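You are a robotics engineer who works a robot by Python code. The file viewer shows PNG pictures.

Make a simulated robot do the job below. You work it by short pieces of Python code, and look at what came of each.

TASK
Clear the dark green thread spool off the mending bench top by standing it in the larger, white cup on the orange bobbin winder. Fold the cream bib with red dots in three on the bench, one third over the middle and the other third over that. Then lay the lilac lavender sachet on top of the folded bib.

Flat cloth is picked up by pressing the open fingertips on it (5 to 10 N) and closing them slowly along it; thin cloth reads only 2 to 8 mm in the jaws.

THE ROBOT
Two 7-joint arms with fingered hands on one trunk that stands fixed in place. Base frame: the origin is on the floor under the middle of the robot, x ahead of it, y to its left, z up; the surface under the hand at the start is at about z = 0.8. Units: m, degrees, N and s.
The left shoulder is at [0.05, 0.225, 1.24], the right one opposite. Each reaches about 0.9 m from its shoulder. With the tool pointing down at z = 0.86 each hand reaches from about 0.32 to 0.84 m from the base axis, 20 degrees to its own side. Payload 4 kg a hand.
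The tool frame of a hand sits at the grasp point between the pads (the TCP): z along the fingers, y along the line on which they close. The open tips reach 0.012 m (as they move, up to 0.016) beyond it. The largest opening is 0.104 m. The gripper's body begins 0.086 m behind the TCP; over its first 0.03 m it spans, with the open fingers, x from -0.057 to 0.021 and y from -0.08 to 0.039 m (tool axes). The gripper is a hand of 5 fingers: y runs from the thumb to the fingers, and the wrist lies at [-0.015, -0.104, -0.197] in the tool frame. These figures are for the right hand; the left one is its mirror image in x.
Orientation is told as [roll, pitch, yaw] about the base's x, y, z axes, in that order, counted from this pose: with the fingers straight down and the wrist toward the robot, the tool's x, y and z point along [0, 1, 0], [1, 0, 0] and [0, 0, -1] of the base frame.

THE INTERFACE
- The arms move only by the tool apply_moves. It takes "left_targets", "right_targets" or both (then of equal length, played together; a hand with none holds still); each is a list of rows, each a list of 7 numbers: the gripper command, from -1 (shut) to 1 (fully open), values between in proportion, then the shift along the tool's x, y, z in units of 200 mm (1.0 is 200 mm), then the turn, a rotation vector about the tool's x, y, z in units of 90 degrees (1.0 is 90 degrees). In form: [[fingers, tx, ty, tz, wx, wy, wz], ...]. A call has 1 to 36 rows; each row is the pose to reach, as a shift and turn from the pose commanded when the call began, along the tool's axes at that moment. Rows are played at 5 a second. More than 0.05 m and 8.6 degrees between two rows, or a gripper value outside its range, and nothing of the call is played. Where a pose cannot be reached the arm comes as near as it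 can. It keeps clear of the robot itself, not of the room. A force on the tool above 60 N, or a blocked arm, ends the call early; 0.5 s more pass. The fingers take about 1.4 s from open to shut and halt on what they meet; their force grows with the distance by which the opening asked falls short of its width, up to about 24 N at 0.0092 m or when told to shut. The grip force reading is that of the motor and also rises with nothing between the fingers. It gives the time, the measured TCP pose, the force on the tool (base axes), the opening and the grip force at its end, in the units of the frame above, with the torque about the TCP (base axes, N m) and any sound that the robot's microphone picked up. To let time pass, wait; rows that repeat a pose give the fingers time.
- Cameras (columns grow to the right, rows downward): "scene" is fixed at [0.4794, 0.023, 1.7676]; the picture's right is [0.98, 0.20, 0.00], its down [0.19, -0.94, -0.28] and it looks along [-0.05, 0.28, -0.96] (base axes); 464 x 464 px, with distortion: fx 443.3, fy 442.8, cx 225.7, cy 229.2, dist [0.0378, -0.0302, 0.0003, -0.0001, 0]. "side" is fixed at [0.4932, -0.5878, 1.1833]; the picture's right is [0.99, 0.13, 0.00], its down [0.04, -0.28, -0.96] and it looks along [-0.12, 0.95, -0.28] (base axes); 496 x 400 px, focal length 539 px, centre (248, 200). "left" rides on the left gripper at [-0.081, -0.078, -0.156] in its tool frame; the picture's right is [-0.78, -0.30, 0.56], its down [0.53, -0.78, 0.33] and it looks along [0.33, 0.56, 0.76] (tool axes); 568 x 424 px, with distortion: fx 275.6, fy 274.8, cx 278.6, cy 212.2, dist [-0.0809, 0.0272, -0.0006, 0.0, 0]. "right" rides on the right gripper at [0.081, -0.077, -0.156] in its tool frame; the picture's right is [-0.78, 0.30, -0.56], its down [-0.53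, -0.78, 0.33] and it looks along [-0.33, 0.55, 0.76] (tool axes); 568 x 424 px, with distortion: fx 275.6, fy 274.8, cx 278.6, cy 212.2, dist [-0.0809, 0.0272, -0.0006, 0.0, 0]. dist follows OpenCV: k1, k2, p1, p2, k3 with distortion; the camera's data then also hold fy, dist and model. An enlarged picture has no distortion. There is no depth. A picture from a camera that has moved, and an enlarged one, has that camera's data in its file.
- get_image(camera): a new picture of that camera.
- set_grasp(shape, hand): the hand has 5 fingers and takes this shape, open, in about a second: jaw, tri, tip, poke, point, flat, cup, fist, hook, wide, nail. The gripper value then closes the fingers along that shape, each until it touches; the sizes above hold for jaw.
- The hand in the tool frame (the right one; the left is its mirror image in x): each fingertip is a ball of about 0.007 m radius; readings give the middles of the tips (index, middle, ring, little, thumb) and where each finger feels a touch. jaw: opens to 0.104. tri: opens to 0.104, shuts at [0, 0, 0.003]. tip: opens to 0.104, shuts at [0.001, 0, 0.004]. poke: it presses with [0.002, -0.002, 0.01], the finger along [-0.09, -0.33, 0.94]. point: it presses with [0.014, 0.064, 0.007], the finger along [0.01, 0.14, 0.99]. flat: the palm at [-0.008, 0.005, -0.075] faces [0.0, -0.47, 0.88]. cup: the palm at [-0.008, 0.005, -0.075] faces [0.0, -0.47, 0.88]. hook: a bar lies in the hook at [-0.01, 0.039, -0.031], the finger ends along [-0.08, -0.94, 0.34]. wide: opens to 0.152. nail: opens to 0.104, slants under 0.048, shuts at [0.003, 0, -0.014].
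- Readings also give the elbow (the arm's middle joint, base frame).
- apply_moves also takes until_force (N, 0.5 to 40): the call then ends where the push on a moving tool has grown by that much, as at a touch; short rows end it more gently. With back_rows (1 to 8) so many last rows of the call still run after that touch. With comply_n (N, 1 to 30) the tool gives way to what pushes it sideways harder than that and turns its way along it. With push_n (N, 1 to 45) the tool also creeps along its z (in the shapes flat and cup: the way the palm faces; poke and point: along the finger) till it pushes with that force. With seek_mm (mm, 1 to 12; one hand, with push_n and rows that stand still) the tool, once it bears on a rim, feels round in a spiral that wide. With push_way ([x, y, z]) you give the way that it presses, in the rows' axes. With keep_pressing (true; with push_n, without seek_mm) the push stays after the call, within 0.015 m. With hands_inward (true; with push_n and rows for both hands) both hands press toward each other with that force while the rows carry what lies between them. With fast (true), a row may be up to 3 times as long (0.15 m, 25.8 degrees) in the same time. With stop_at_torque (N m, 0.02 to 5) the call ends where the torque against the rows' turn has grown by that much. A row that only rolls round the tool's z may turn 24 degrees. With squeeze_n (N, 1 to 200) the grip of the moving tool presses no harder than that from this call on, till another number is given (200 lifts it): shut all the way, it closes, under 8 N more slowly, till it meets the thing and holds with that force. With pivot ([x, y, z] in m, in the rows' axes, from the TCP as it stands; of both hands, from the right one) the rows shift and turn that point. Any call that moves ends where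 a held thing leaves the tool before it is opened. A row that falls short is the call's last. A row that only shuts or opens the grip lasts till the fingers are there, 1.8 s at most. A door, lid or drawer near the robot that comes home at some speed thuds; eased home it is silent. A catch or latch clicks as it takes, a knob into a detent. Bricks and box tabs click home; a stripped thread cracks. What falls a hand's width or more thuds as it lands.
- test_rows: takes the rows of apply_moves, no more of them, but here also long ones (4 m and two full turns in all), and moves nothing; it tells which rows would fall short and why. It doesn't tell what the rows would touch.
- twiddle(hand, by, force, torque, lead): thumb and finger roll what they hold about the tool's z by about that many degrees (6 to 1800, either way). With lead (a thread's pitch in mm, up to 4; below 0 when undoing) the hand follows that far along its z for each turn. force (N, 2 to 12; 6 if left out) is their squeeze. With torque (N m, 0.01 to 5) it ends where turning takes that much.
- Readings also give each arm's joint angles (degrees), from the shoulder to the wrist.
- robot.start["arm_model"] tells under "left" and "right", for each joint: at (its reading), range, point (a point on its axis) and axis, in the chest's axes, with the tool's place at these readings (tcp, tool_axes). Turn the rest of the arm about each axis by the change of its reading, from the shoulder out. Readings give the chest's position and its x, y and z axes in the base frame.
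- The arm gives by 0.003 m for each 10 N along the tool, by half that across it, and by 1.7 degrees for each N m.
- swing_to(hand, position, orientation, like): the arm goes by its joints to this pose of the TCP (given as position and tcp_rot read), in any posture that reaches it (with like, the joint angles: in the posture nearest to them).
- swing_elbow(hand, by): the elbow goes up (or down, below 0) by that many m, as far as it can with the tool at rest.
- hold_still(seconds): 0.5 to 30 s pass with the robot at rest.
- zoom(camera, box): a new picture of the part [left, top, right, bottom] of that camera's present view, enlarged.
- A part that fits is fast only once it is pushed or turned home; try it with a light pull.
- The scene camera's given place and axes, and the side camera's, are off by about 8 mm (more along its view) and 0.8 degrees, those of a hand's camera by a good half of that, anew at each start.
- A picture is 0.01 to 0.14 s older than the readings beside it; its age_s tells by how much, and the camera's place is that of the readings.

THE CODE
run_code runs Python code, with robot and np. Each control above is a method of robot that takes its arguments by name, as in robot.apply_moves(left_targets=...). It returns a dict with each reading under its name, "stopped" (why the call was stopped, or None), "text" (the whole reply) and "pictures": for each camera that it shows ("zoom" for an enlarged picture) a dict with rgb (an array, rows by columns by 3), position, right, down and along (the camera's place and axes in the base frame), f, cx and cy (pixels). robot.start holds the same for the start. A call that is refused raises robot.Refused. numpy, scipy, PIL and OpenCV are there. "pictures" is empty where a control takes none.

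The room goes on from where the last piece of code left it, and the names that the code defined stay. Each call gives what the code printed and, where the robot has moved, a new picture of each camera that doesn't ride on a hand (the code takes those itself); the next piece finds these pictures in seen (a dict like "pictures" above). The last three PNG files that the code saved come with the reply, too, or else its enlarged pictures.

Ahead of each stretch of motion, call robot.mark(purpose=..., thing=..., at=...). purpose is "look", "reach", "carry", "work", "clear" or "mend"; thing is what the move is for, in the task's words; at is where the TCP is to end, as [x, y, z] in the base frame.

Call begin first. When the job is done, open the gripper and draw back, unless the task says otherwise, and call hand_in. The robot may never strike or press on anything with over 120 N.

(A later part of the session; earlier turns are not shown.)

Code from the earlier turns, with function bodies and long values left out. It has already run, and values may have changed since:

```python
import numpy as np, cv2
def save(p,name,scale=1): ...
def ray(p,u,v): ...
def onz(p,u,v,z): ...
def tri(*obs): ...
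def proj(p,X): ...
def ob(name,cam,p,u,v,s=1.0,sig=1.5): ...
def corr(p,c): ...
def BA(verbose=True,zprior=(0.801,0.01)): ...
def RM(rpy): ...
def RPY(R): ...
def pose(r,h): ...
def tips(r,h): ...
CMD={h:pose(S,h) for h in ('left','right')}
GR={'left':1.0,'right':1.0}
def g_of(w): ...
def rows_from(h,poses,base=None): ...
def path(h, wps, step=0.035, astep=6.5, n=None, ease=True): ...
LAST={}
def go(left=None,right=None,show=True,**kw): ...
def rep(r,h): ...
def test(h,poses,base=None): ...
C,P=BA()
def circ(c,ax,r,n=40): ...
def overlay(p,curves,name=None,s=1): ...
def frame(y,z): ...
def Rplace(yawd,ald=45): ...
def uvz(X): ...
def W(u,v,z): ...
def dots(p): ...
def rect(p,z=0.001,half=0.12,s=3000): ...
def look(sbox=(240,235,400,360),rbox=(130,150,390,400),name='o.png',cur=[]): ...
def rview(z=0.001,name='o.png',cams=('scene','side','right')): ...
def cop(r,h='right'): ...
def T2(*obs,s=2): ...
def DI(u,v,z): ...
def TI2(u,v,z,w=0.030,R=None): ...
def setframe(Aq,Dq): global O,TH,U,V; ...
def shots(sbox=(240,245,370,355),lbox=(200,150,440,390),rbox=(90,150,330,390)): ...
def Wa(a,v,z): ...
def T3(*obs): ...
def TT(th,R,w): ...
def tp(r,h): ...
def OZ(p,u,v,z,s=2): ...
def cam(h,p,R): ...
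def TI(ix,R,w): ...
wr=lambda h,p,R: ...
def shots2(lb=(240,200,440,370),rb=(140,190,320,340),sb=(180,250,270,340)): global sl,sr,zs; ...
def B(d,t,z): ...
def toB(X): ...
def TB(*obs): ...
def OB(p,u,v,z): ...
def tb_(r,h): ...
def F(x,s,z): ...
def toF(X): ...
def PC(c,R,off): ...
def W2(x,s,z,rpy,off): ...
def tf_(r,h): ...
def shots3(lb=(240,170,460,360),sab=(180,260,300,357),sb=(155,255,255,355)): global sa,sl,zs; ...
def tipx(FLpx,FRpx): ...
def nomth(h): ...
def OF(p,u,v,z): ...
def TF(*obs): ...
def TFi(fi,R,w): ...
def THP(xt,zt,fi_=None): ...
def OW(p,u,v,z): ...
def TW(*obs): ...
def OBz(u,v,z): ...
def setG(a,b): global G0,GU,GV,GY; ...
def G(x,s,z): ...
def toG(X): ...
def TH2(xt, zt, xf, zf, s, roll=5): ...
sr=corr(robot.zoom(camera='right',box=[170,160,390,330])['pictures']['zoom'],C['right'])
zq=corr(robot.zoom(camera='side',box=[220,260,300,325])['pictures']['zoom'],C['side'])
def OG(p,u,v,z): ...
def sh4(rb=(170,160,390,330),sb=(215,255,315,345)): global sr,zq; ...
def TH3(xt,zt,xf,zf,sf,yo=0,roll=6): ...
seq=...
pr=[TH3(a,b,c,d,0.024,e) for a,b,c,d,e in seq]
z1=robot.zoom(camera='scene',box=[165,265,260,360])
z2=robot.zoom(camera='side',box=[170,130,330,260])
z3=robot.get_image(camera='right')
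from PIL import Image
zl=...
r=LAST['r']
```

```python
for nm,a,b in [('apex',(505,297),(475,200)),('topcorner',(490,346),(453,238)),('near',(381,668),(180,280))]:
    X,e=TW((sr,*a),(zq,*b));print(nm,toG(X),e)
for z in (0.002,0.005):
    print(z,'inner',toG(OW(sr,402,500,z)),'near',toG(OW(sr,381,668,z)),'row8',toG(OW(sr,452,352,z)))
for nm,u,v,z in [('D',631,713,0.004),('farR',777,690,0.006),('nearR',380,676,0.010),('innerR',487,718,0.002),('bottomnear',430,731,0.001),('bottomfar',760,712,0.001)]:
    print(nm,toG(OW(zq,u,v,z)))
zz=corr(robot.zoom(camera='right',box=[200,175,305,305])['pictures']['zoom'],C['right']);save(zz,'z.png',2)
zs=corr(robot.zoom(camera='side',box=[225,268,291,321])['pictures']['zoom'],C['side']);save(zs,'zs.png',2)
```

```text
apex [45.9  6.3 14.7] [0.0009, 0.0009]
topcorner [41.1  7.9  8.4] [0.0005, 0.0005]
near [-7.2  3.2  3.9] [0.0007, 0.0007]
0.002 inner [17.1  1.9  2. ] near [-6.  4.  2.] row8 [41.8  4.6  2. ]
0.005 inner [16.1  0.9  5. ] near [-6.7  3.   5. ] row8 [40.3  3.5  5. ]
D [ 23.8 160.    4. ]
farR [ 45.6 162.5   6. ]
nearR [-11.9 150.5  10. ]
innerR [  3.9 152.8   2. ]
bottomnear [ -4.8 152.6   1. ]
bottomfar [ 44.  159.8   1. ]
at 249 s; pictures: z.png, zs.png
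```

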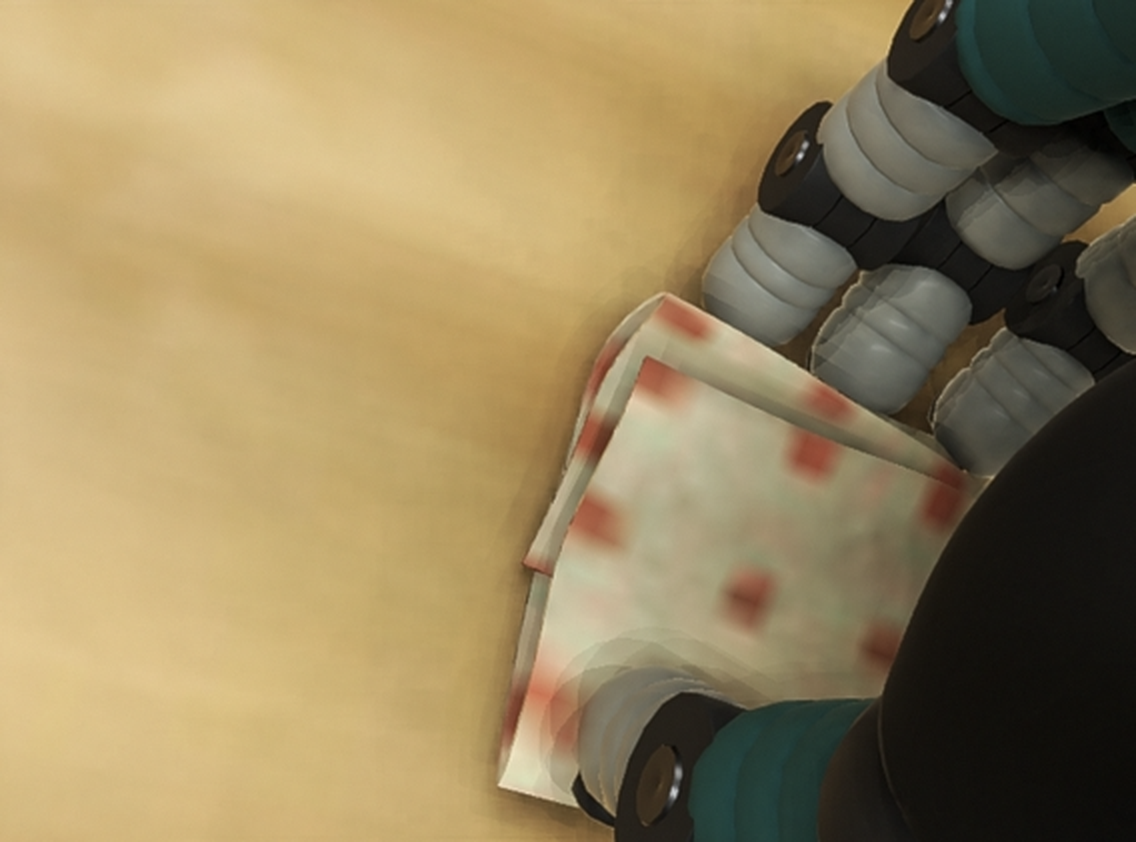

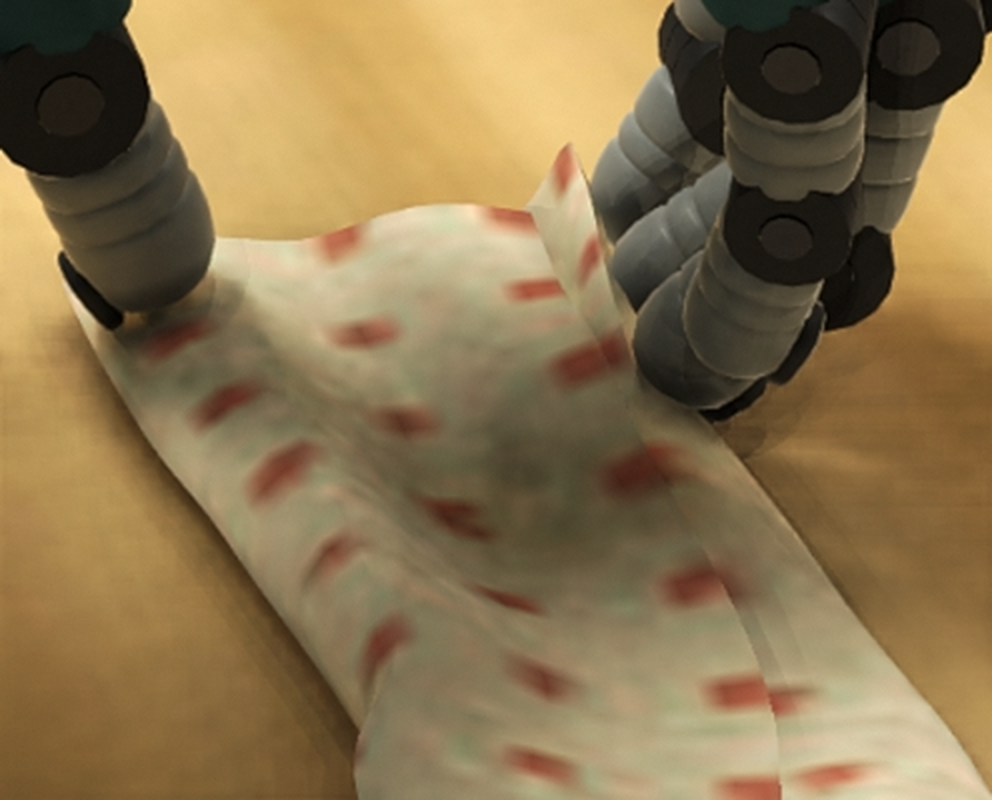

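```python
r=LAST['r'];CMD['right']=pose(r,'right');p,R=CMD['right']
robot.mark(purpose='clear',thing='cream bib with red dots',at=[0.385,-0.15,0.91])
w=path('right',[(p+[0.001,0,0.028],R,GR['right']+0.05),((0.425,0.10,0.878),(5,1,8),0.2),((0.43,0.0,0.895),(4,2,3),0.5),((0.385,-0.15,0.91),(3,4,-5),0.8)],step=0.03)
print(len(w));print(robot.test_rows(right_targets=rows_from('right',w))['text'])
```

```text
17
every row is in reach
right fingertips at the last pose, as now bent (base frame): [[0.412, -0.146, 0.905], [0.411, -0.163, 0.905], [0.411, -0.179, 0.907], [0.412, -0.196, 0.919], [0.357, -0.147, 0.91]]
at 249 s; pictures: scene, side
```

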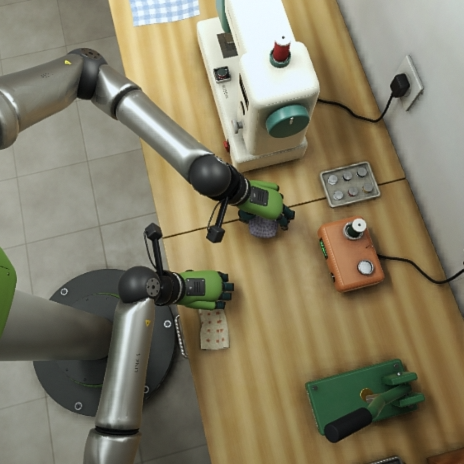

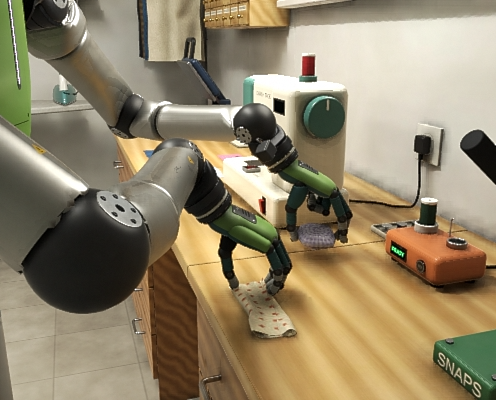

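```python
r=go(right=w)
zc=corr(robot.zoom(camera='scene',box=[165,265,260,360])['pictures']['zoom'],C['scene']);save(zc,'c.png',2)
zq=corr(robot.zoom(camera='side',box=[215,265,315,345])['pictures']['zoom'],C['side']);save(zq,'s.png',2)
sr=corr(robot.get_image(camera='right')['pictures']['right'],C['right']);save(sr,'r.png',2)
```

```text
right t 253.2 stop None pos [0.3849, -0.1483, 0.9107] rot [2.9, 4.4, -4.7] F [-0.3, 0.4, -0.2] w 0.0922 gf 0.0 elbow [0.2324, -0.4933, 1.1064]
at 253 s; pictures: scene, side, c.png, s.png, r.png
```

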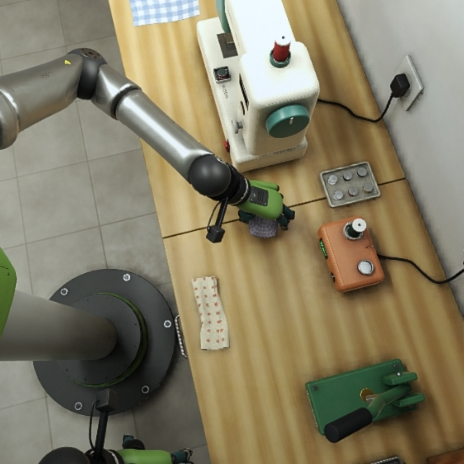

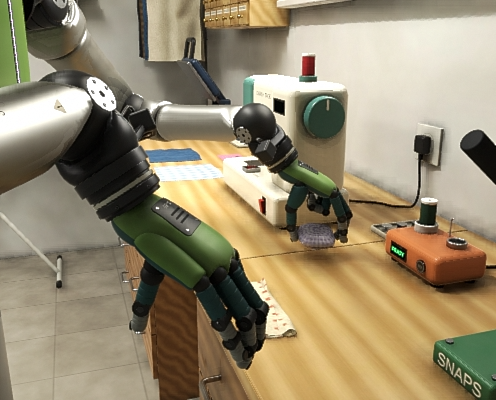

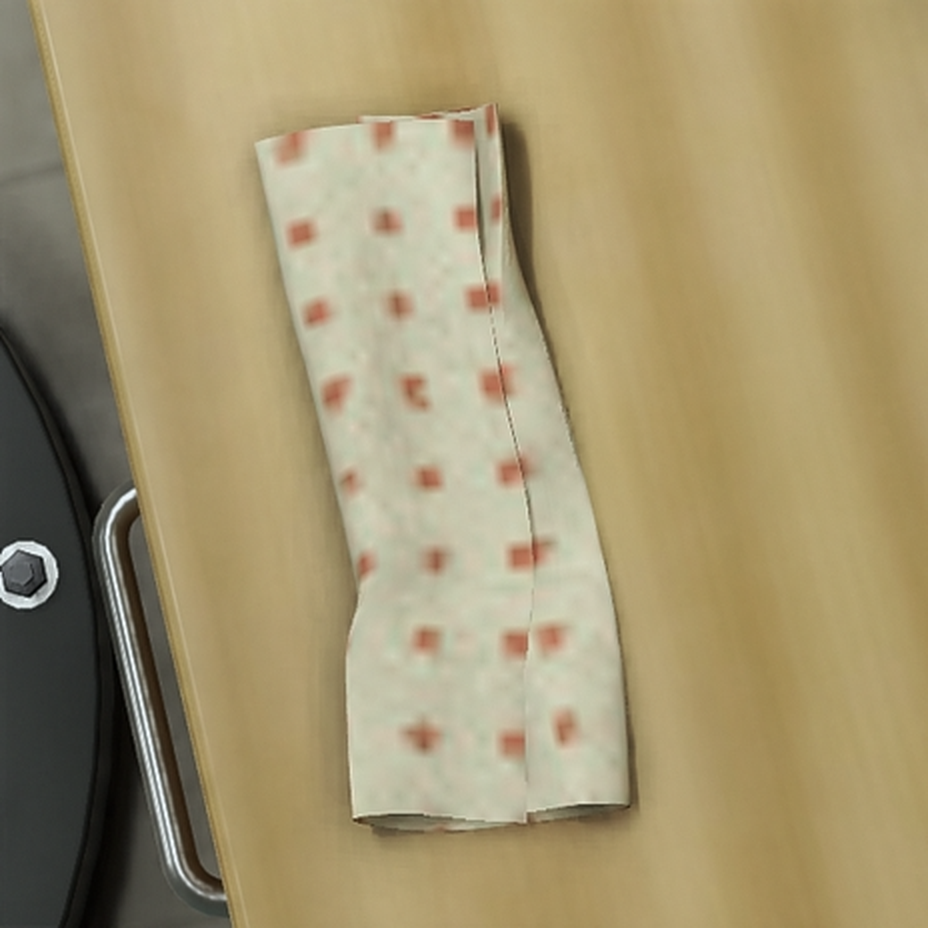

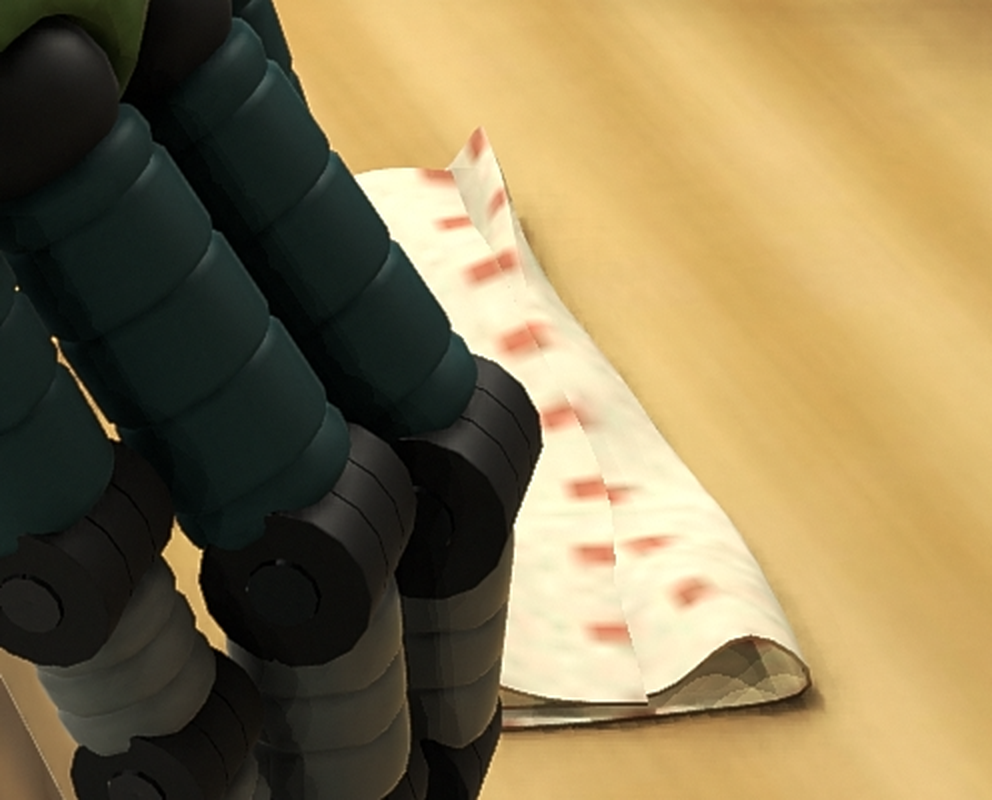

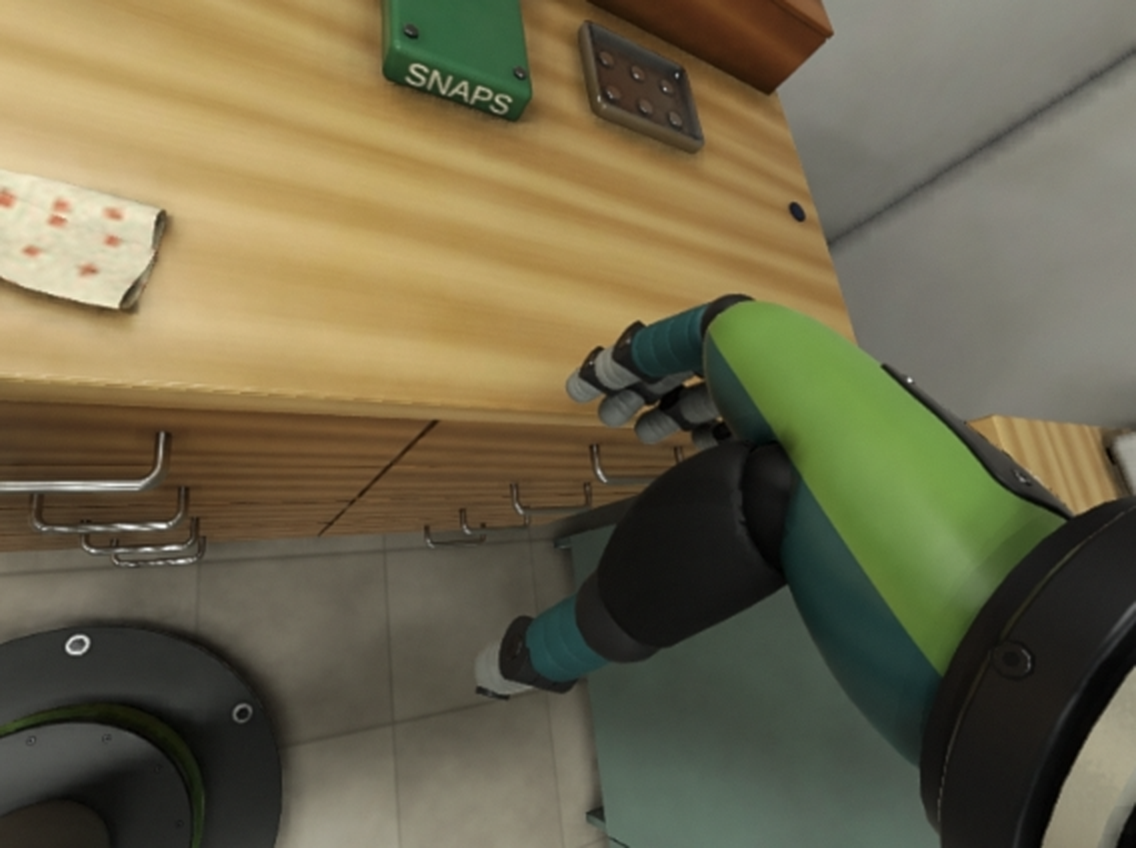

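```python
pts={'NL':(257,143),'FL':(497,104),'NR':(354,820),'FR':(630,804),'Nm':(338,485),'Fm':(578,455),'innerL':(360,117),'D':(527,822)}
W_={k:OW(zc,*v,0.006) for k,v in pts.items()}
for k,v in W_.items(): print(k,np.round(v,4),toG(v))
ctr=(W_['NL']+W_['FL']+W_['NR']+W_['FR']+2*W_['Nm']+2*W_['Fm'])/8;print(ctr)
ax=(W_['NR']+W_['FR']-W_['NL']-W_['FL']);print(np.degrees(np.arctan2(ax[0],-ax[1])))
r=LAST['r'];print(pose(r,'left')[0],r['left_tcp_rot'],np.round(tips(r,'left'),4),r['left_opening'] if 'left_opening' in r else [k for k in r])
za=corr(robot.zoom(camera='side',box=[280,200,360,265])['pictures']['zoom'],C['side']);save(za,'za.png',2)
zb=corr(robot.zoom(camera='scene',box=[225,175,305,255])['pictures']['zoom'],C['scene']);save(zb,'zb.png',2)
zl=corr(robot.zoom(camera='left',box=[210,170,370,330])['pictures']['zoom'],C['left']);save(zl,'zl.png',2)
```

```text
NL [0.3686 0.1692 0.8065] [-7.   2.9  6. ]
FL [0.4196 0.1884 0.8065] [47.4  4.6  6. ]
NR [0.421  0.0303 0.8065] [-11.6 151.3   6. ]
FR [0.4784 0.0452 0.8065] [ 47.1 159.4   6. ]
Nm [0.4025 0.0989 0.8065] [-2.5 80.8  6. ]
Fm [0.4528 0.1156 0.8065] [50.3 84.6  6. ]
innerL [0.39   0.1795 0.8065] [16.6  1.6  6. ]
D [0.4575 0.0372 0.8065] [ 24.7 158.8   6. ]
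[0.4248 0.1078 0.8065]
21.522056062324094
[0.4973 0.3205 0.8394] [0.1, -1.3, 5.3] [[0.5474 0.3171 0.8363]
 [0.5358 0.3336 0.8361]
 [0.489  0.3448 0.9029]
 [0.4868 0.356  0.908 ]
 [0.4622 0.3154 0.8356]] ['stopped', 'text', 'time_s', 'left_position', 'left_tcp_rot', 'left_contact_force', 'left_moment', 'left_gripper_width', 'left_grip_force', 'left_shape', 'left_fingertips', 'left_touch', 'left_joint angles', 'left_elbow', 'right_position', 'right_tcp_rot', 'right_contact_force', 'right_moment', 'right_gripper_width', 'right_grip_force', 'right_shape', 'right_fingertips', 'right_joint angles', 'right_elbow', "right joints allow a turn about the tool's z of", 'chest position', 'chest axes', 'stops so far', 'pictures']
at 253 s; pictures: za.png, zb.png, zl.png
```

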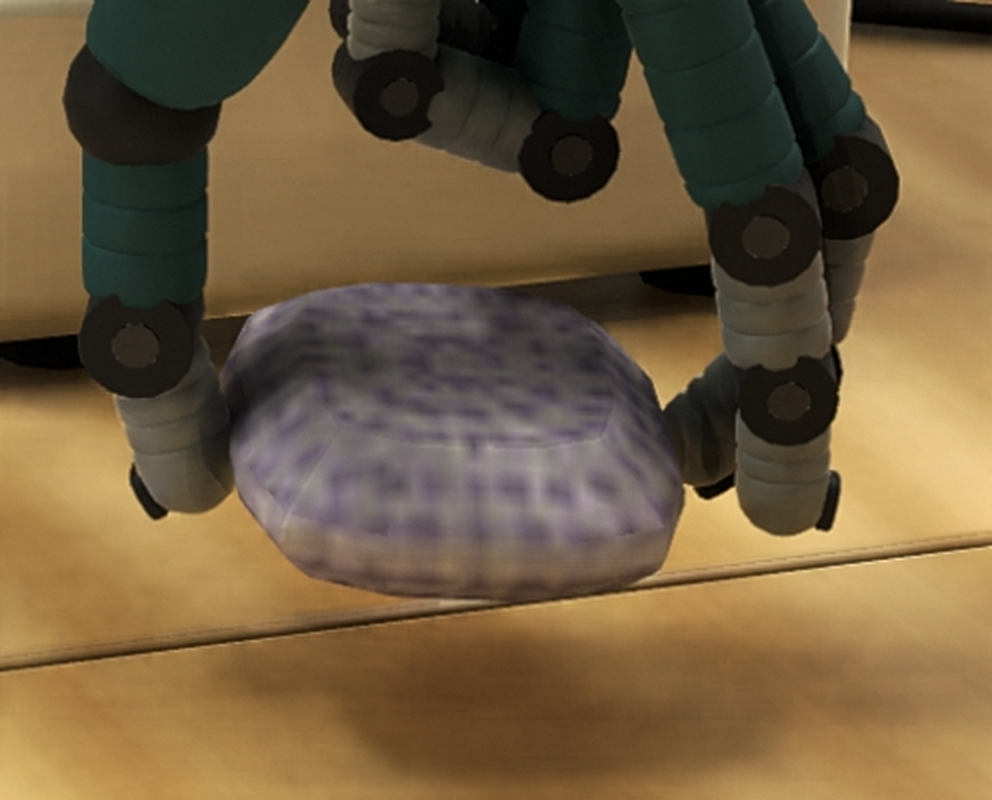

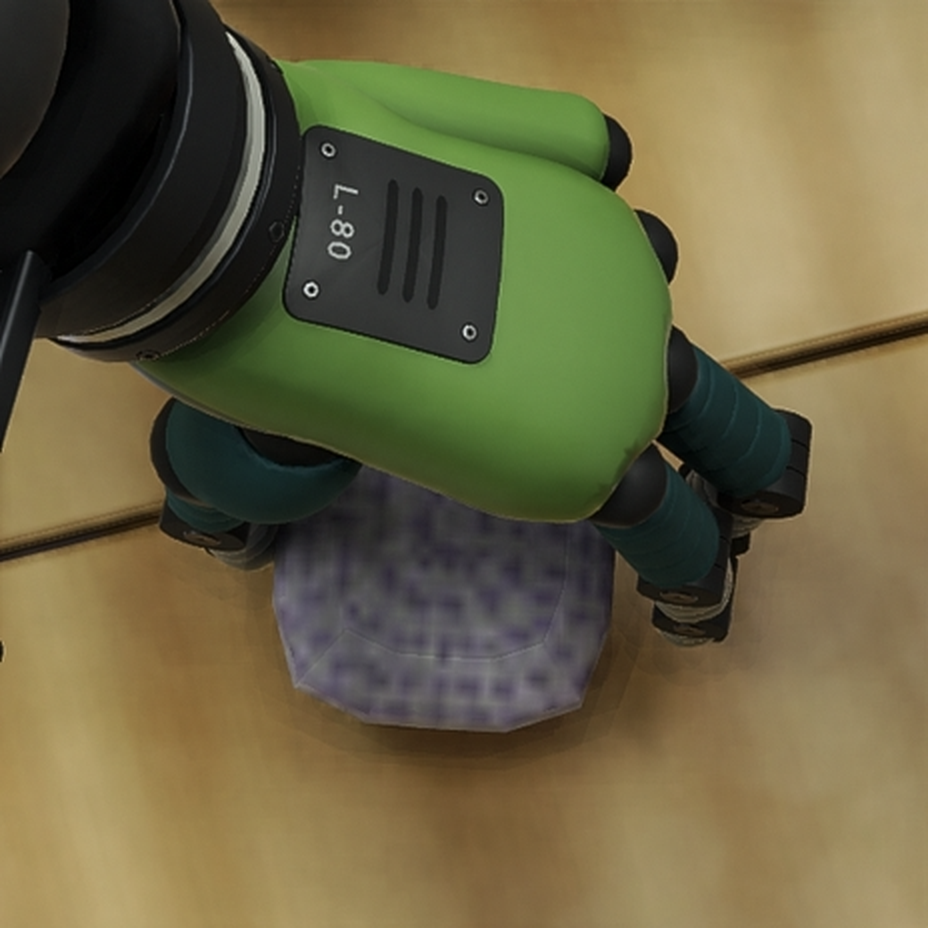

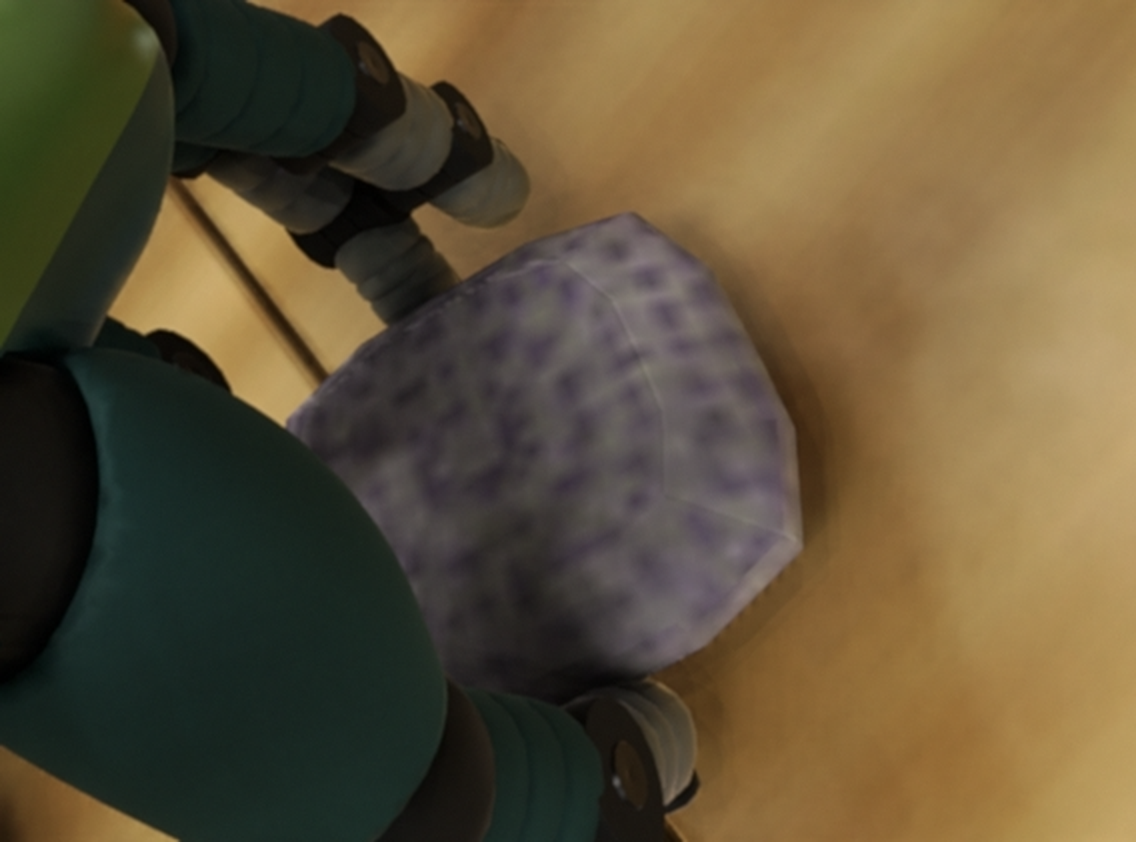

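```python
a,e=TW((zl,802,545),(zb,295,686),(za,282,528));b,e2=TW((zl,632,212),(zb,582,706),(za,668,528));print(a,e,b,e2)
c=OW(zl,287,425,(a[2]+b[2])/2-0.8005);print(c)
sc=(a+c)/2;print('centre',sc,'yaw',np.degrees(np.arctan2(*(b-a)[[1,0]])))
CMD['left']=pose(r,'left');p,R=CMD['left'];off=R.T@(sc-p);print(off)
```

```text
[0.4765 0.2877 0.8367] [0.0004, 0.0004, 0.0001] [0.5301 0.2948 0.8366] [0.0008, 0.0008, 0.0004]
[0.5268 0.3624 0.8367]
centre [0.5017 0.325  0.8367] yaw 7.545624747381696
[0.0041 0.0047 0.0028]
at 253 s; pictures: none, as the robot has not moved
```

```python
Rp=RM([0,-1,21]);off=np.array([0.0035,0.0038,0.0])
tgt=np.array([0.4265,0.1075,0.8215])-Rp@off;tgt[2]=0.8215;print(tgt)
print('cam gap',np.linalg.norm(cam('left',tgt,Rp)-cam('right',*CMD['right'])))
w1=path('left',[((0.472,0.245,0.862),(0,-1,10),-1),(tgt+[0.008,0.028,0.036],(0,-1,19),-1),(tgt+[0,0.001,0.016],Rp,-1)],step=0.025,n=14)
w=w1+[(tgt+[0,0,dz],Rp,-1) for dz in (0.011,0.007,0.0035,0.001,0.0)]
t=robot.test_rows(left_targets=rows_from('left',w))['text'];print(t)
if t.startswith('every row'):
    robot.mark(purpose='carry',thing='lilac lavender sachet',at=[float(v) for v in tgt])
    r=go(left=w)
    zq=corr(robot.zoom(camera='side',box=[215,265,315,345])['pictures']['zoom'],C['side']);save(zq,'s.png',2)
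    zl=corr(robot.zoom(camera='left',box=[190,150,430,350])['pictures']['zoom'],C['left']);save(zl,'zl.png',2)
    sr=corr(robot.get_image(camera='right')['pictures']['right'],C['right']);save(sr,'r.png',2)
    print([toG(t) for t in tips(r,'left')])
```

```text
[0.4242 0.1029 0.8215]
cam gap 0.13245708638313633
every row is in reach
left fingertips at the last pose, as now bent (base frame): [[0.473, 0.113, 0.817], [0.457, 0.125, 0.818], [0.409, 0.124, 0.885], [0.404, 0.134, 0.89], [0.391, 0.089, 0.818]]
left t 257.3 stop None pos [0.4244, 0.1023, 0.8227] rot [0.0, -1.1, 20.8] F [-0.6, -0.3, -0.9] w 0.068 gf 4.2 elbow [0.1334, 0.3377, 0.9207]
[array([68.3, 95.5, 19. ]), array([58.8, 77.7, 18.8]), array([13.9, 60.8, 85.7]), array([13.1, 49.5, 90.8]), array([-16.5,  86.8,  18.5])]
at 257 s; pictures: scene, side, s.png, zl.png, r.png
```

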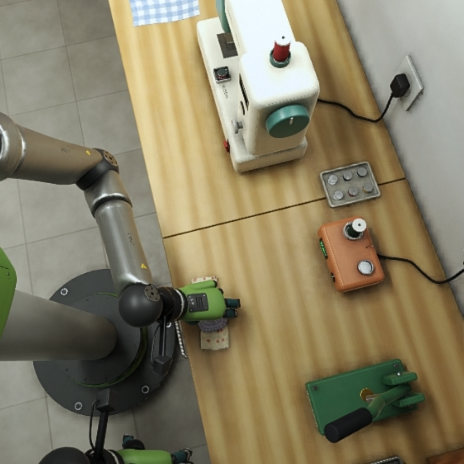

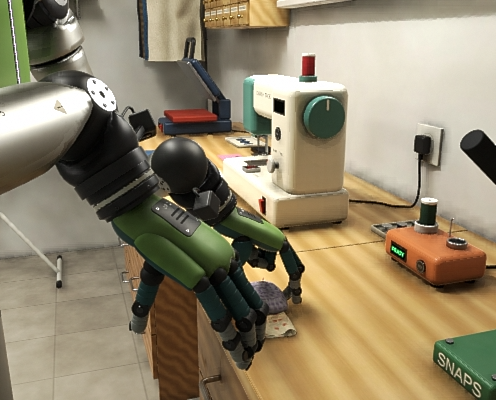

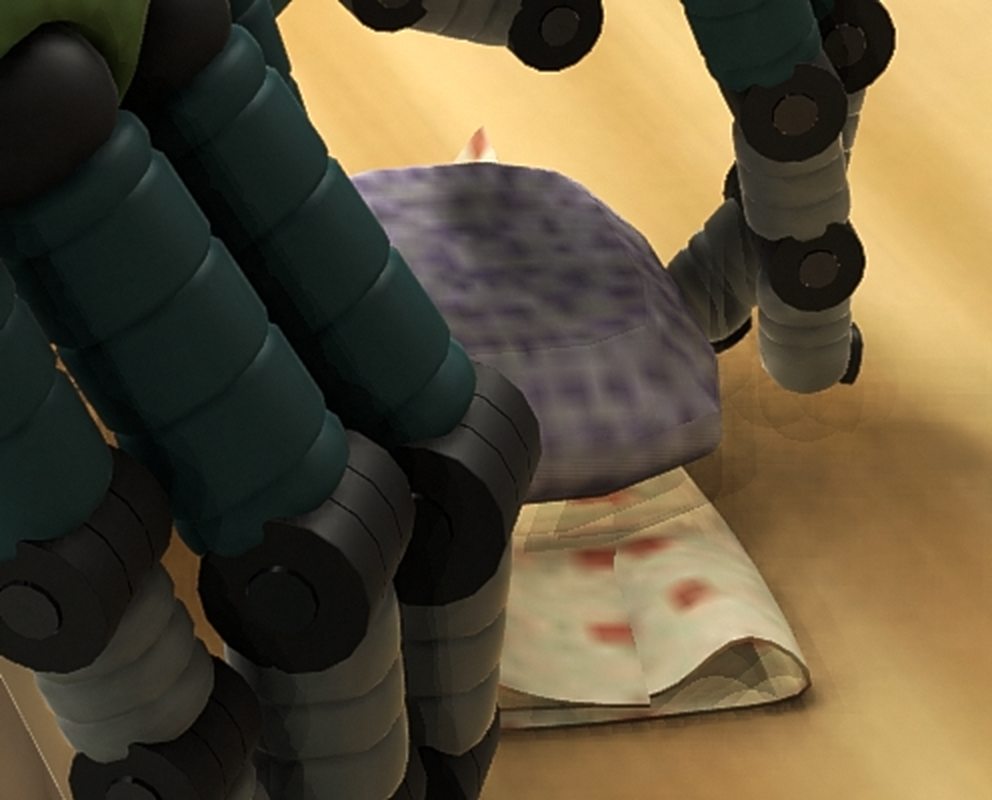

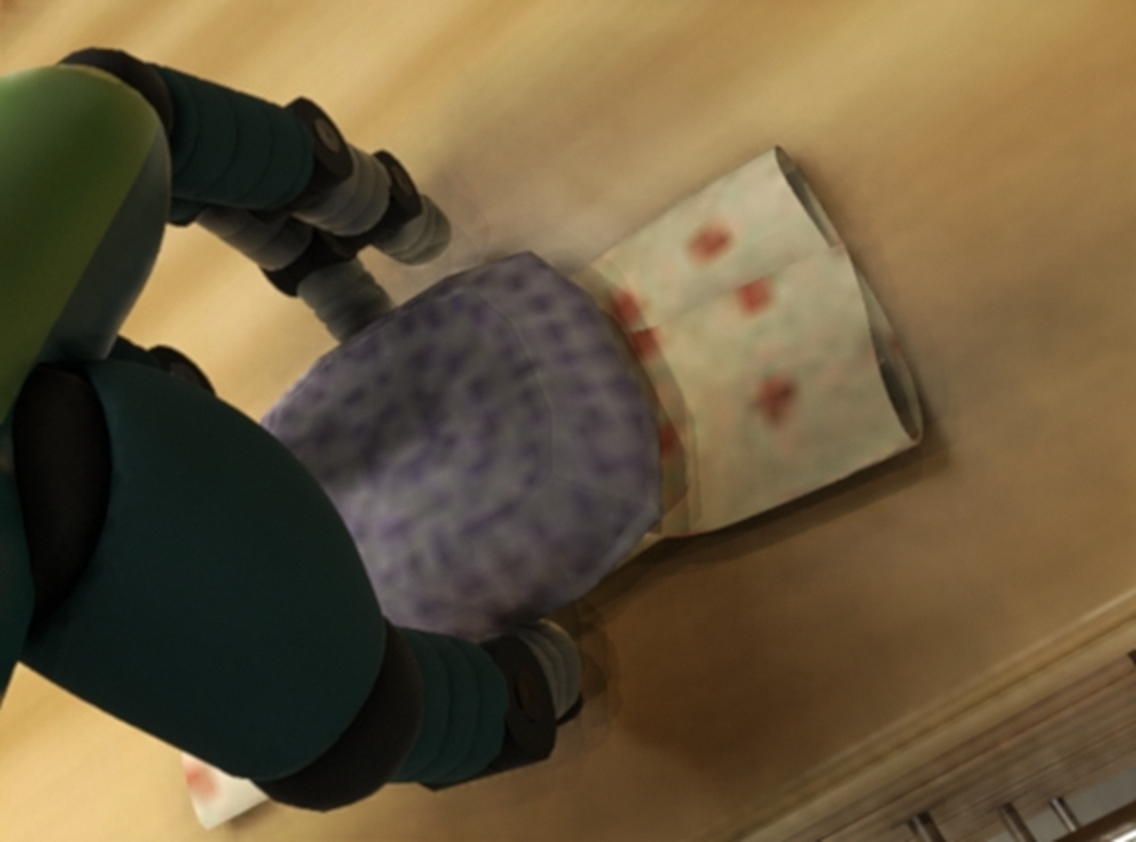

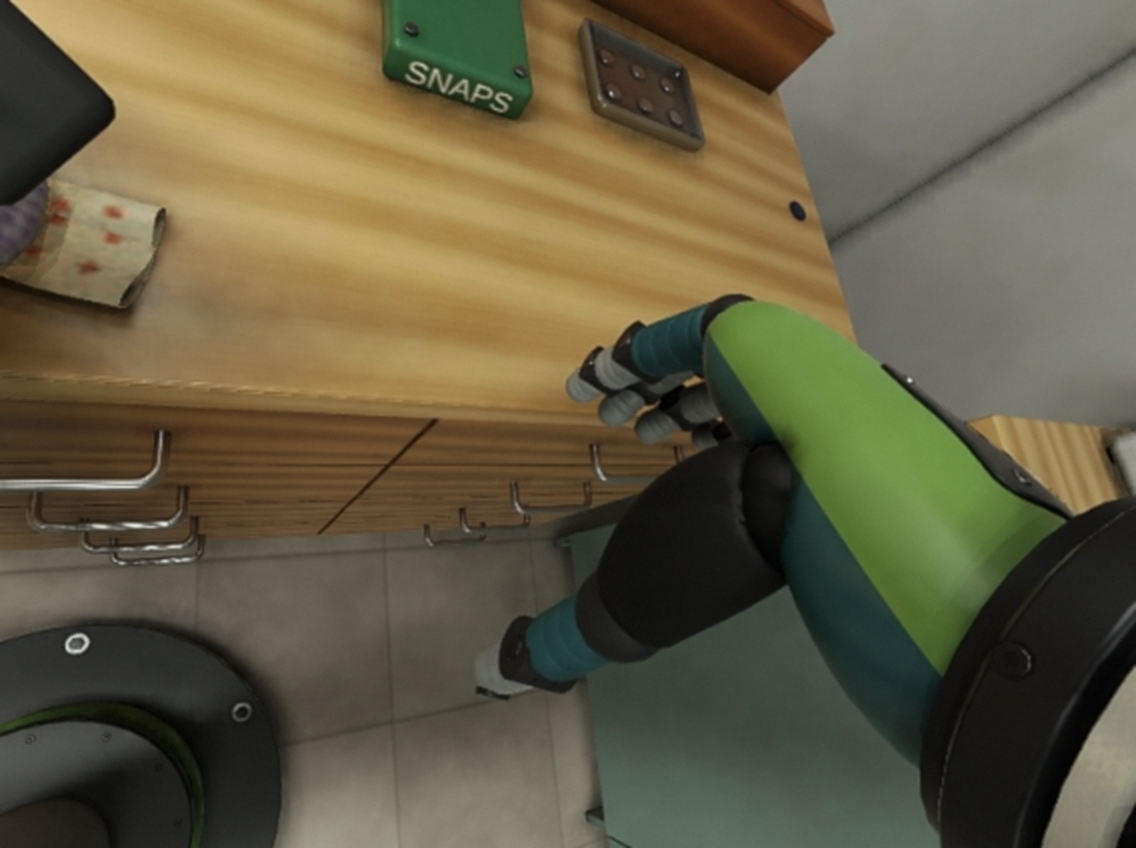

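```python
p,R=CMD['left']
w0=[(p+[0,0,-0.0005],R,g_of(x)) for x in (0.072,0.077,0.083,0.091,0.099)]
sv=(CMD['left'],GR['left']);CMD['left']=(w0[-1][0],R);GR['left']=w0[-1][2]
end=np.array([0.40,0.255,0.905])
w1=path('left',[(p+[0,0,0.042],R,g_of(0.100)),(p+[-0.006,0.05,0.07],(-3,-1,19),g_of(0.100)),(end,(-8,0,15),g_of(0.100))],step=0.028)
CMD['left'],GR['left']=sv
w=w0+w1
t=robot.test_rows(left_targets=rows_from('left',w))['text'];print(len(w),t)
if t.startswith('every row'):
    robot.mark(purpose='clear',thing='lilac lavender sachet',at=[float(v) for v in end])
    r=go(left=w)
    zc=corr(robot.zoom(camera='scene',box=[165,265,260,360])['pictures']['zoom'],C['scene']);save(zc,'c.png',2)
    zq=corr(robot.zoom(camera='side',box=[215,265,315,345])['pictures']['zoom'],C['side']);save(zq,'s.png',2)
    zl=corr(robot.get_image(camera='left')['pictures']['left'],C['left']);save(zl,'zl.png',2)
```

```text
16 every row is in reach
left fingertips at the last pose, as now bent (base frame): [[0.449, 0.259, 0.901], [0.435, 0.273, 0.9], [0.386, 0.286, 0.964], [0.382, 0.298, 0.967], [0.365, 0.244, 0.902]]
left t 262.0 stop None pos [0.3989, 0.2551, 0.9061] rot [-8.0, 0.2, 14.9] F [0.3, 0.0, -0.6] w 0.0992 gf 0.1 elbow [0.0512, 0.4837, 0.9998]
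at 262 s; pictures: scene, side, c.png, s.png, zl.png
```

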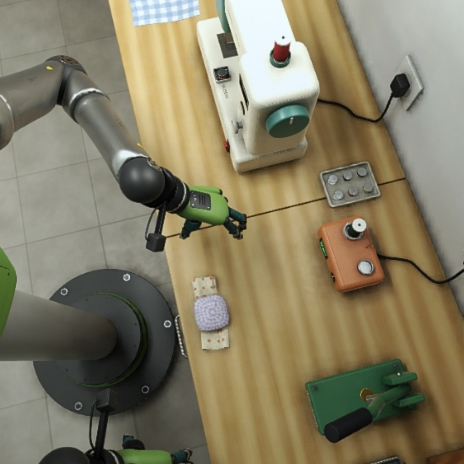

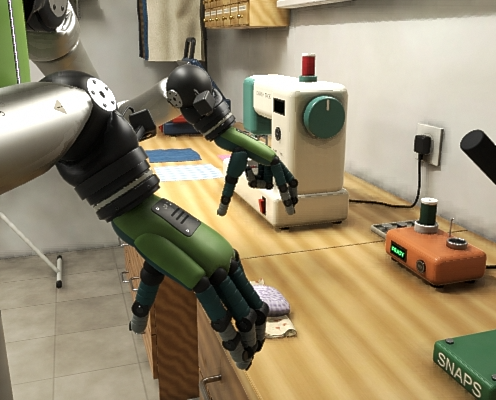

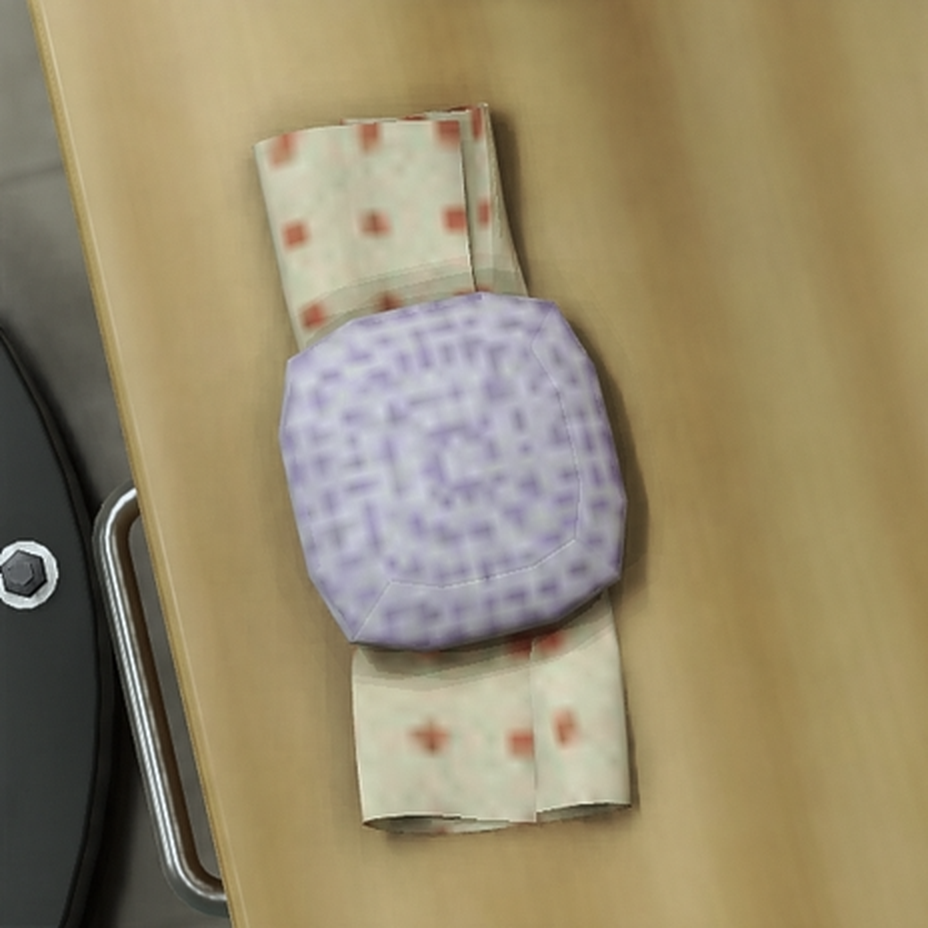

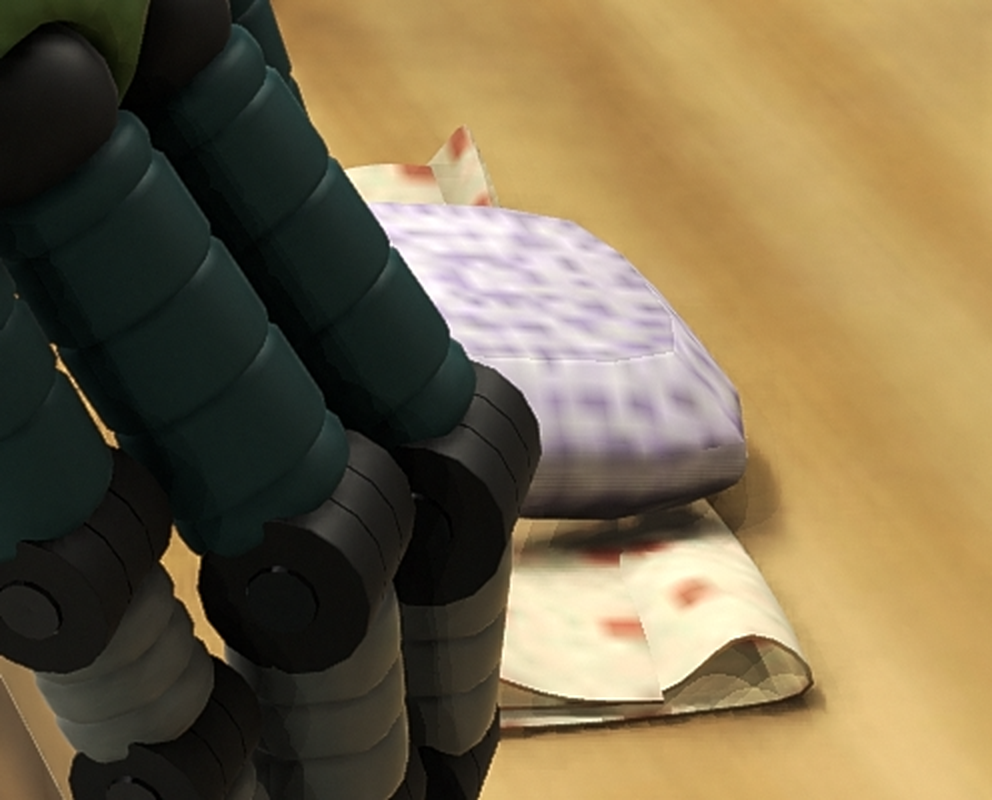

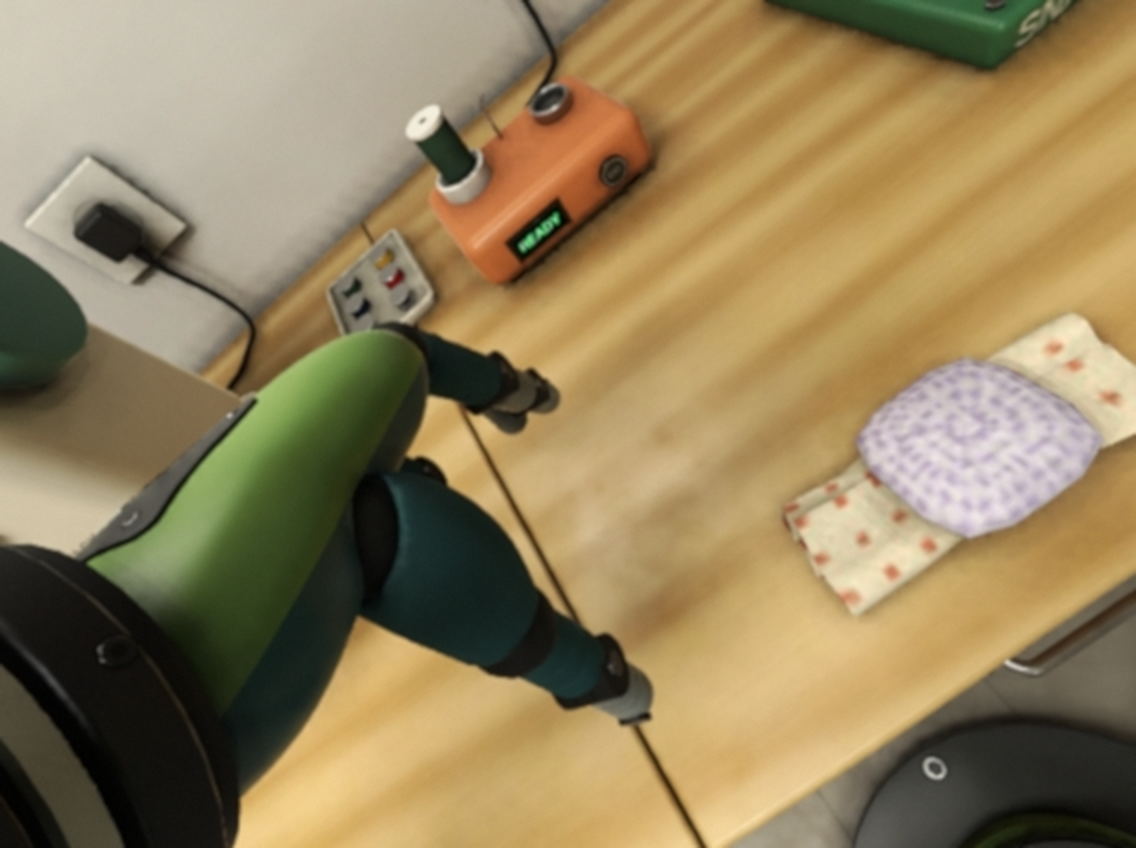

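```python
old=zc
r=robot.hold_still(seconds=2)
zc=corr(robot.zoom(camera='scene',box=[165,265,260,360])['pictures']['zoom'],C['scene']);save(zc,'c.png',2)
zw=robot.zoom(camera='side',box=[375,185,495,295])['pictures']['zoom'];save(zw,'w.png',2)
for k,v in {'NL':(255,146),'FL':(488,103),'innerL':(344,121),'topL':(459,122),'NR':(363,822),'FR':(632,803),'D':(537,820)}.items(): print(k,toG(OW(zc,*v,0.006)))
print('sachet',toG(OW(zc,453,471,0.018)))
a=np.hstack([robot.start['pictures']['scene']['rgb'],robot.get_image(camera='scene')['pictures']['scene']['rgb']]);Image.fromarray(a).resize((1856,928),Image.LANCZOS).save('cmp.png')
```

```text
NL [-7.6  3.5  6. ]
FL [45.4  4.   6. ]
innerL [13.   1.8  6. ]
topL [38.2  7.   6. ]
NR [ -9.8 152.    6. ]
FR [ 47.6 159.3   6. ]
D [ 26.9 158.8   6. ]
sachet [23.  83.9 18. ]
at 264 s; pictures: scene, side, c.png, w.png, cmp.png
```

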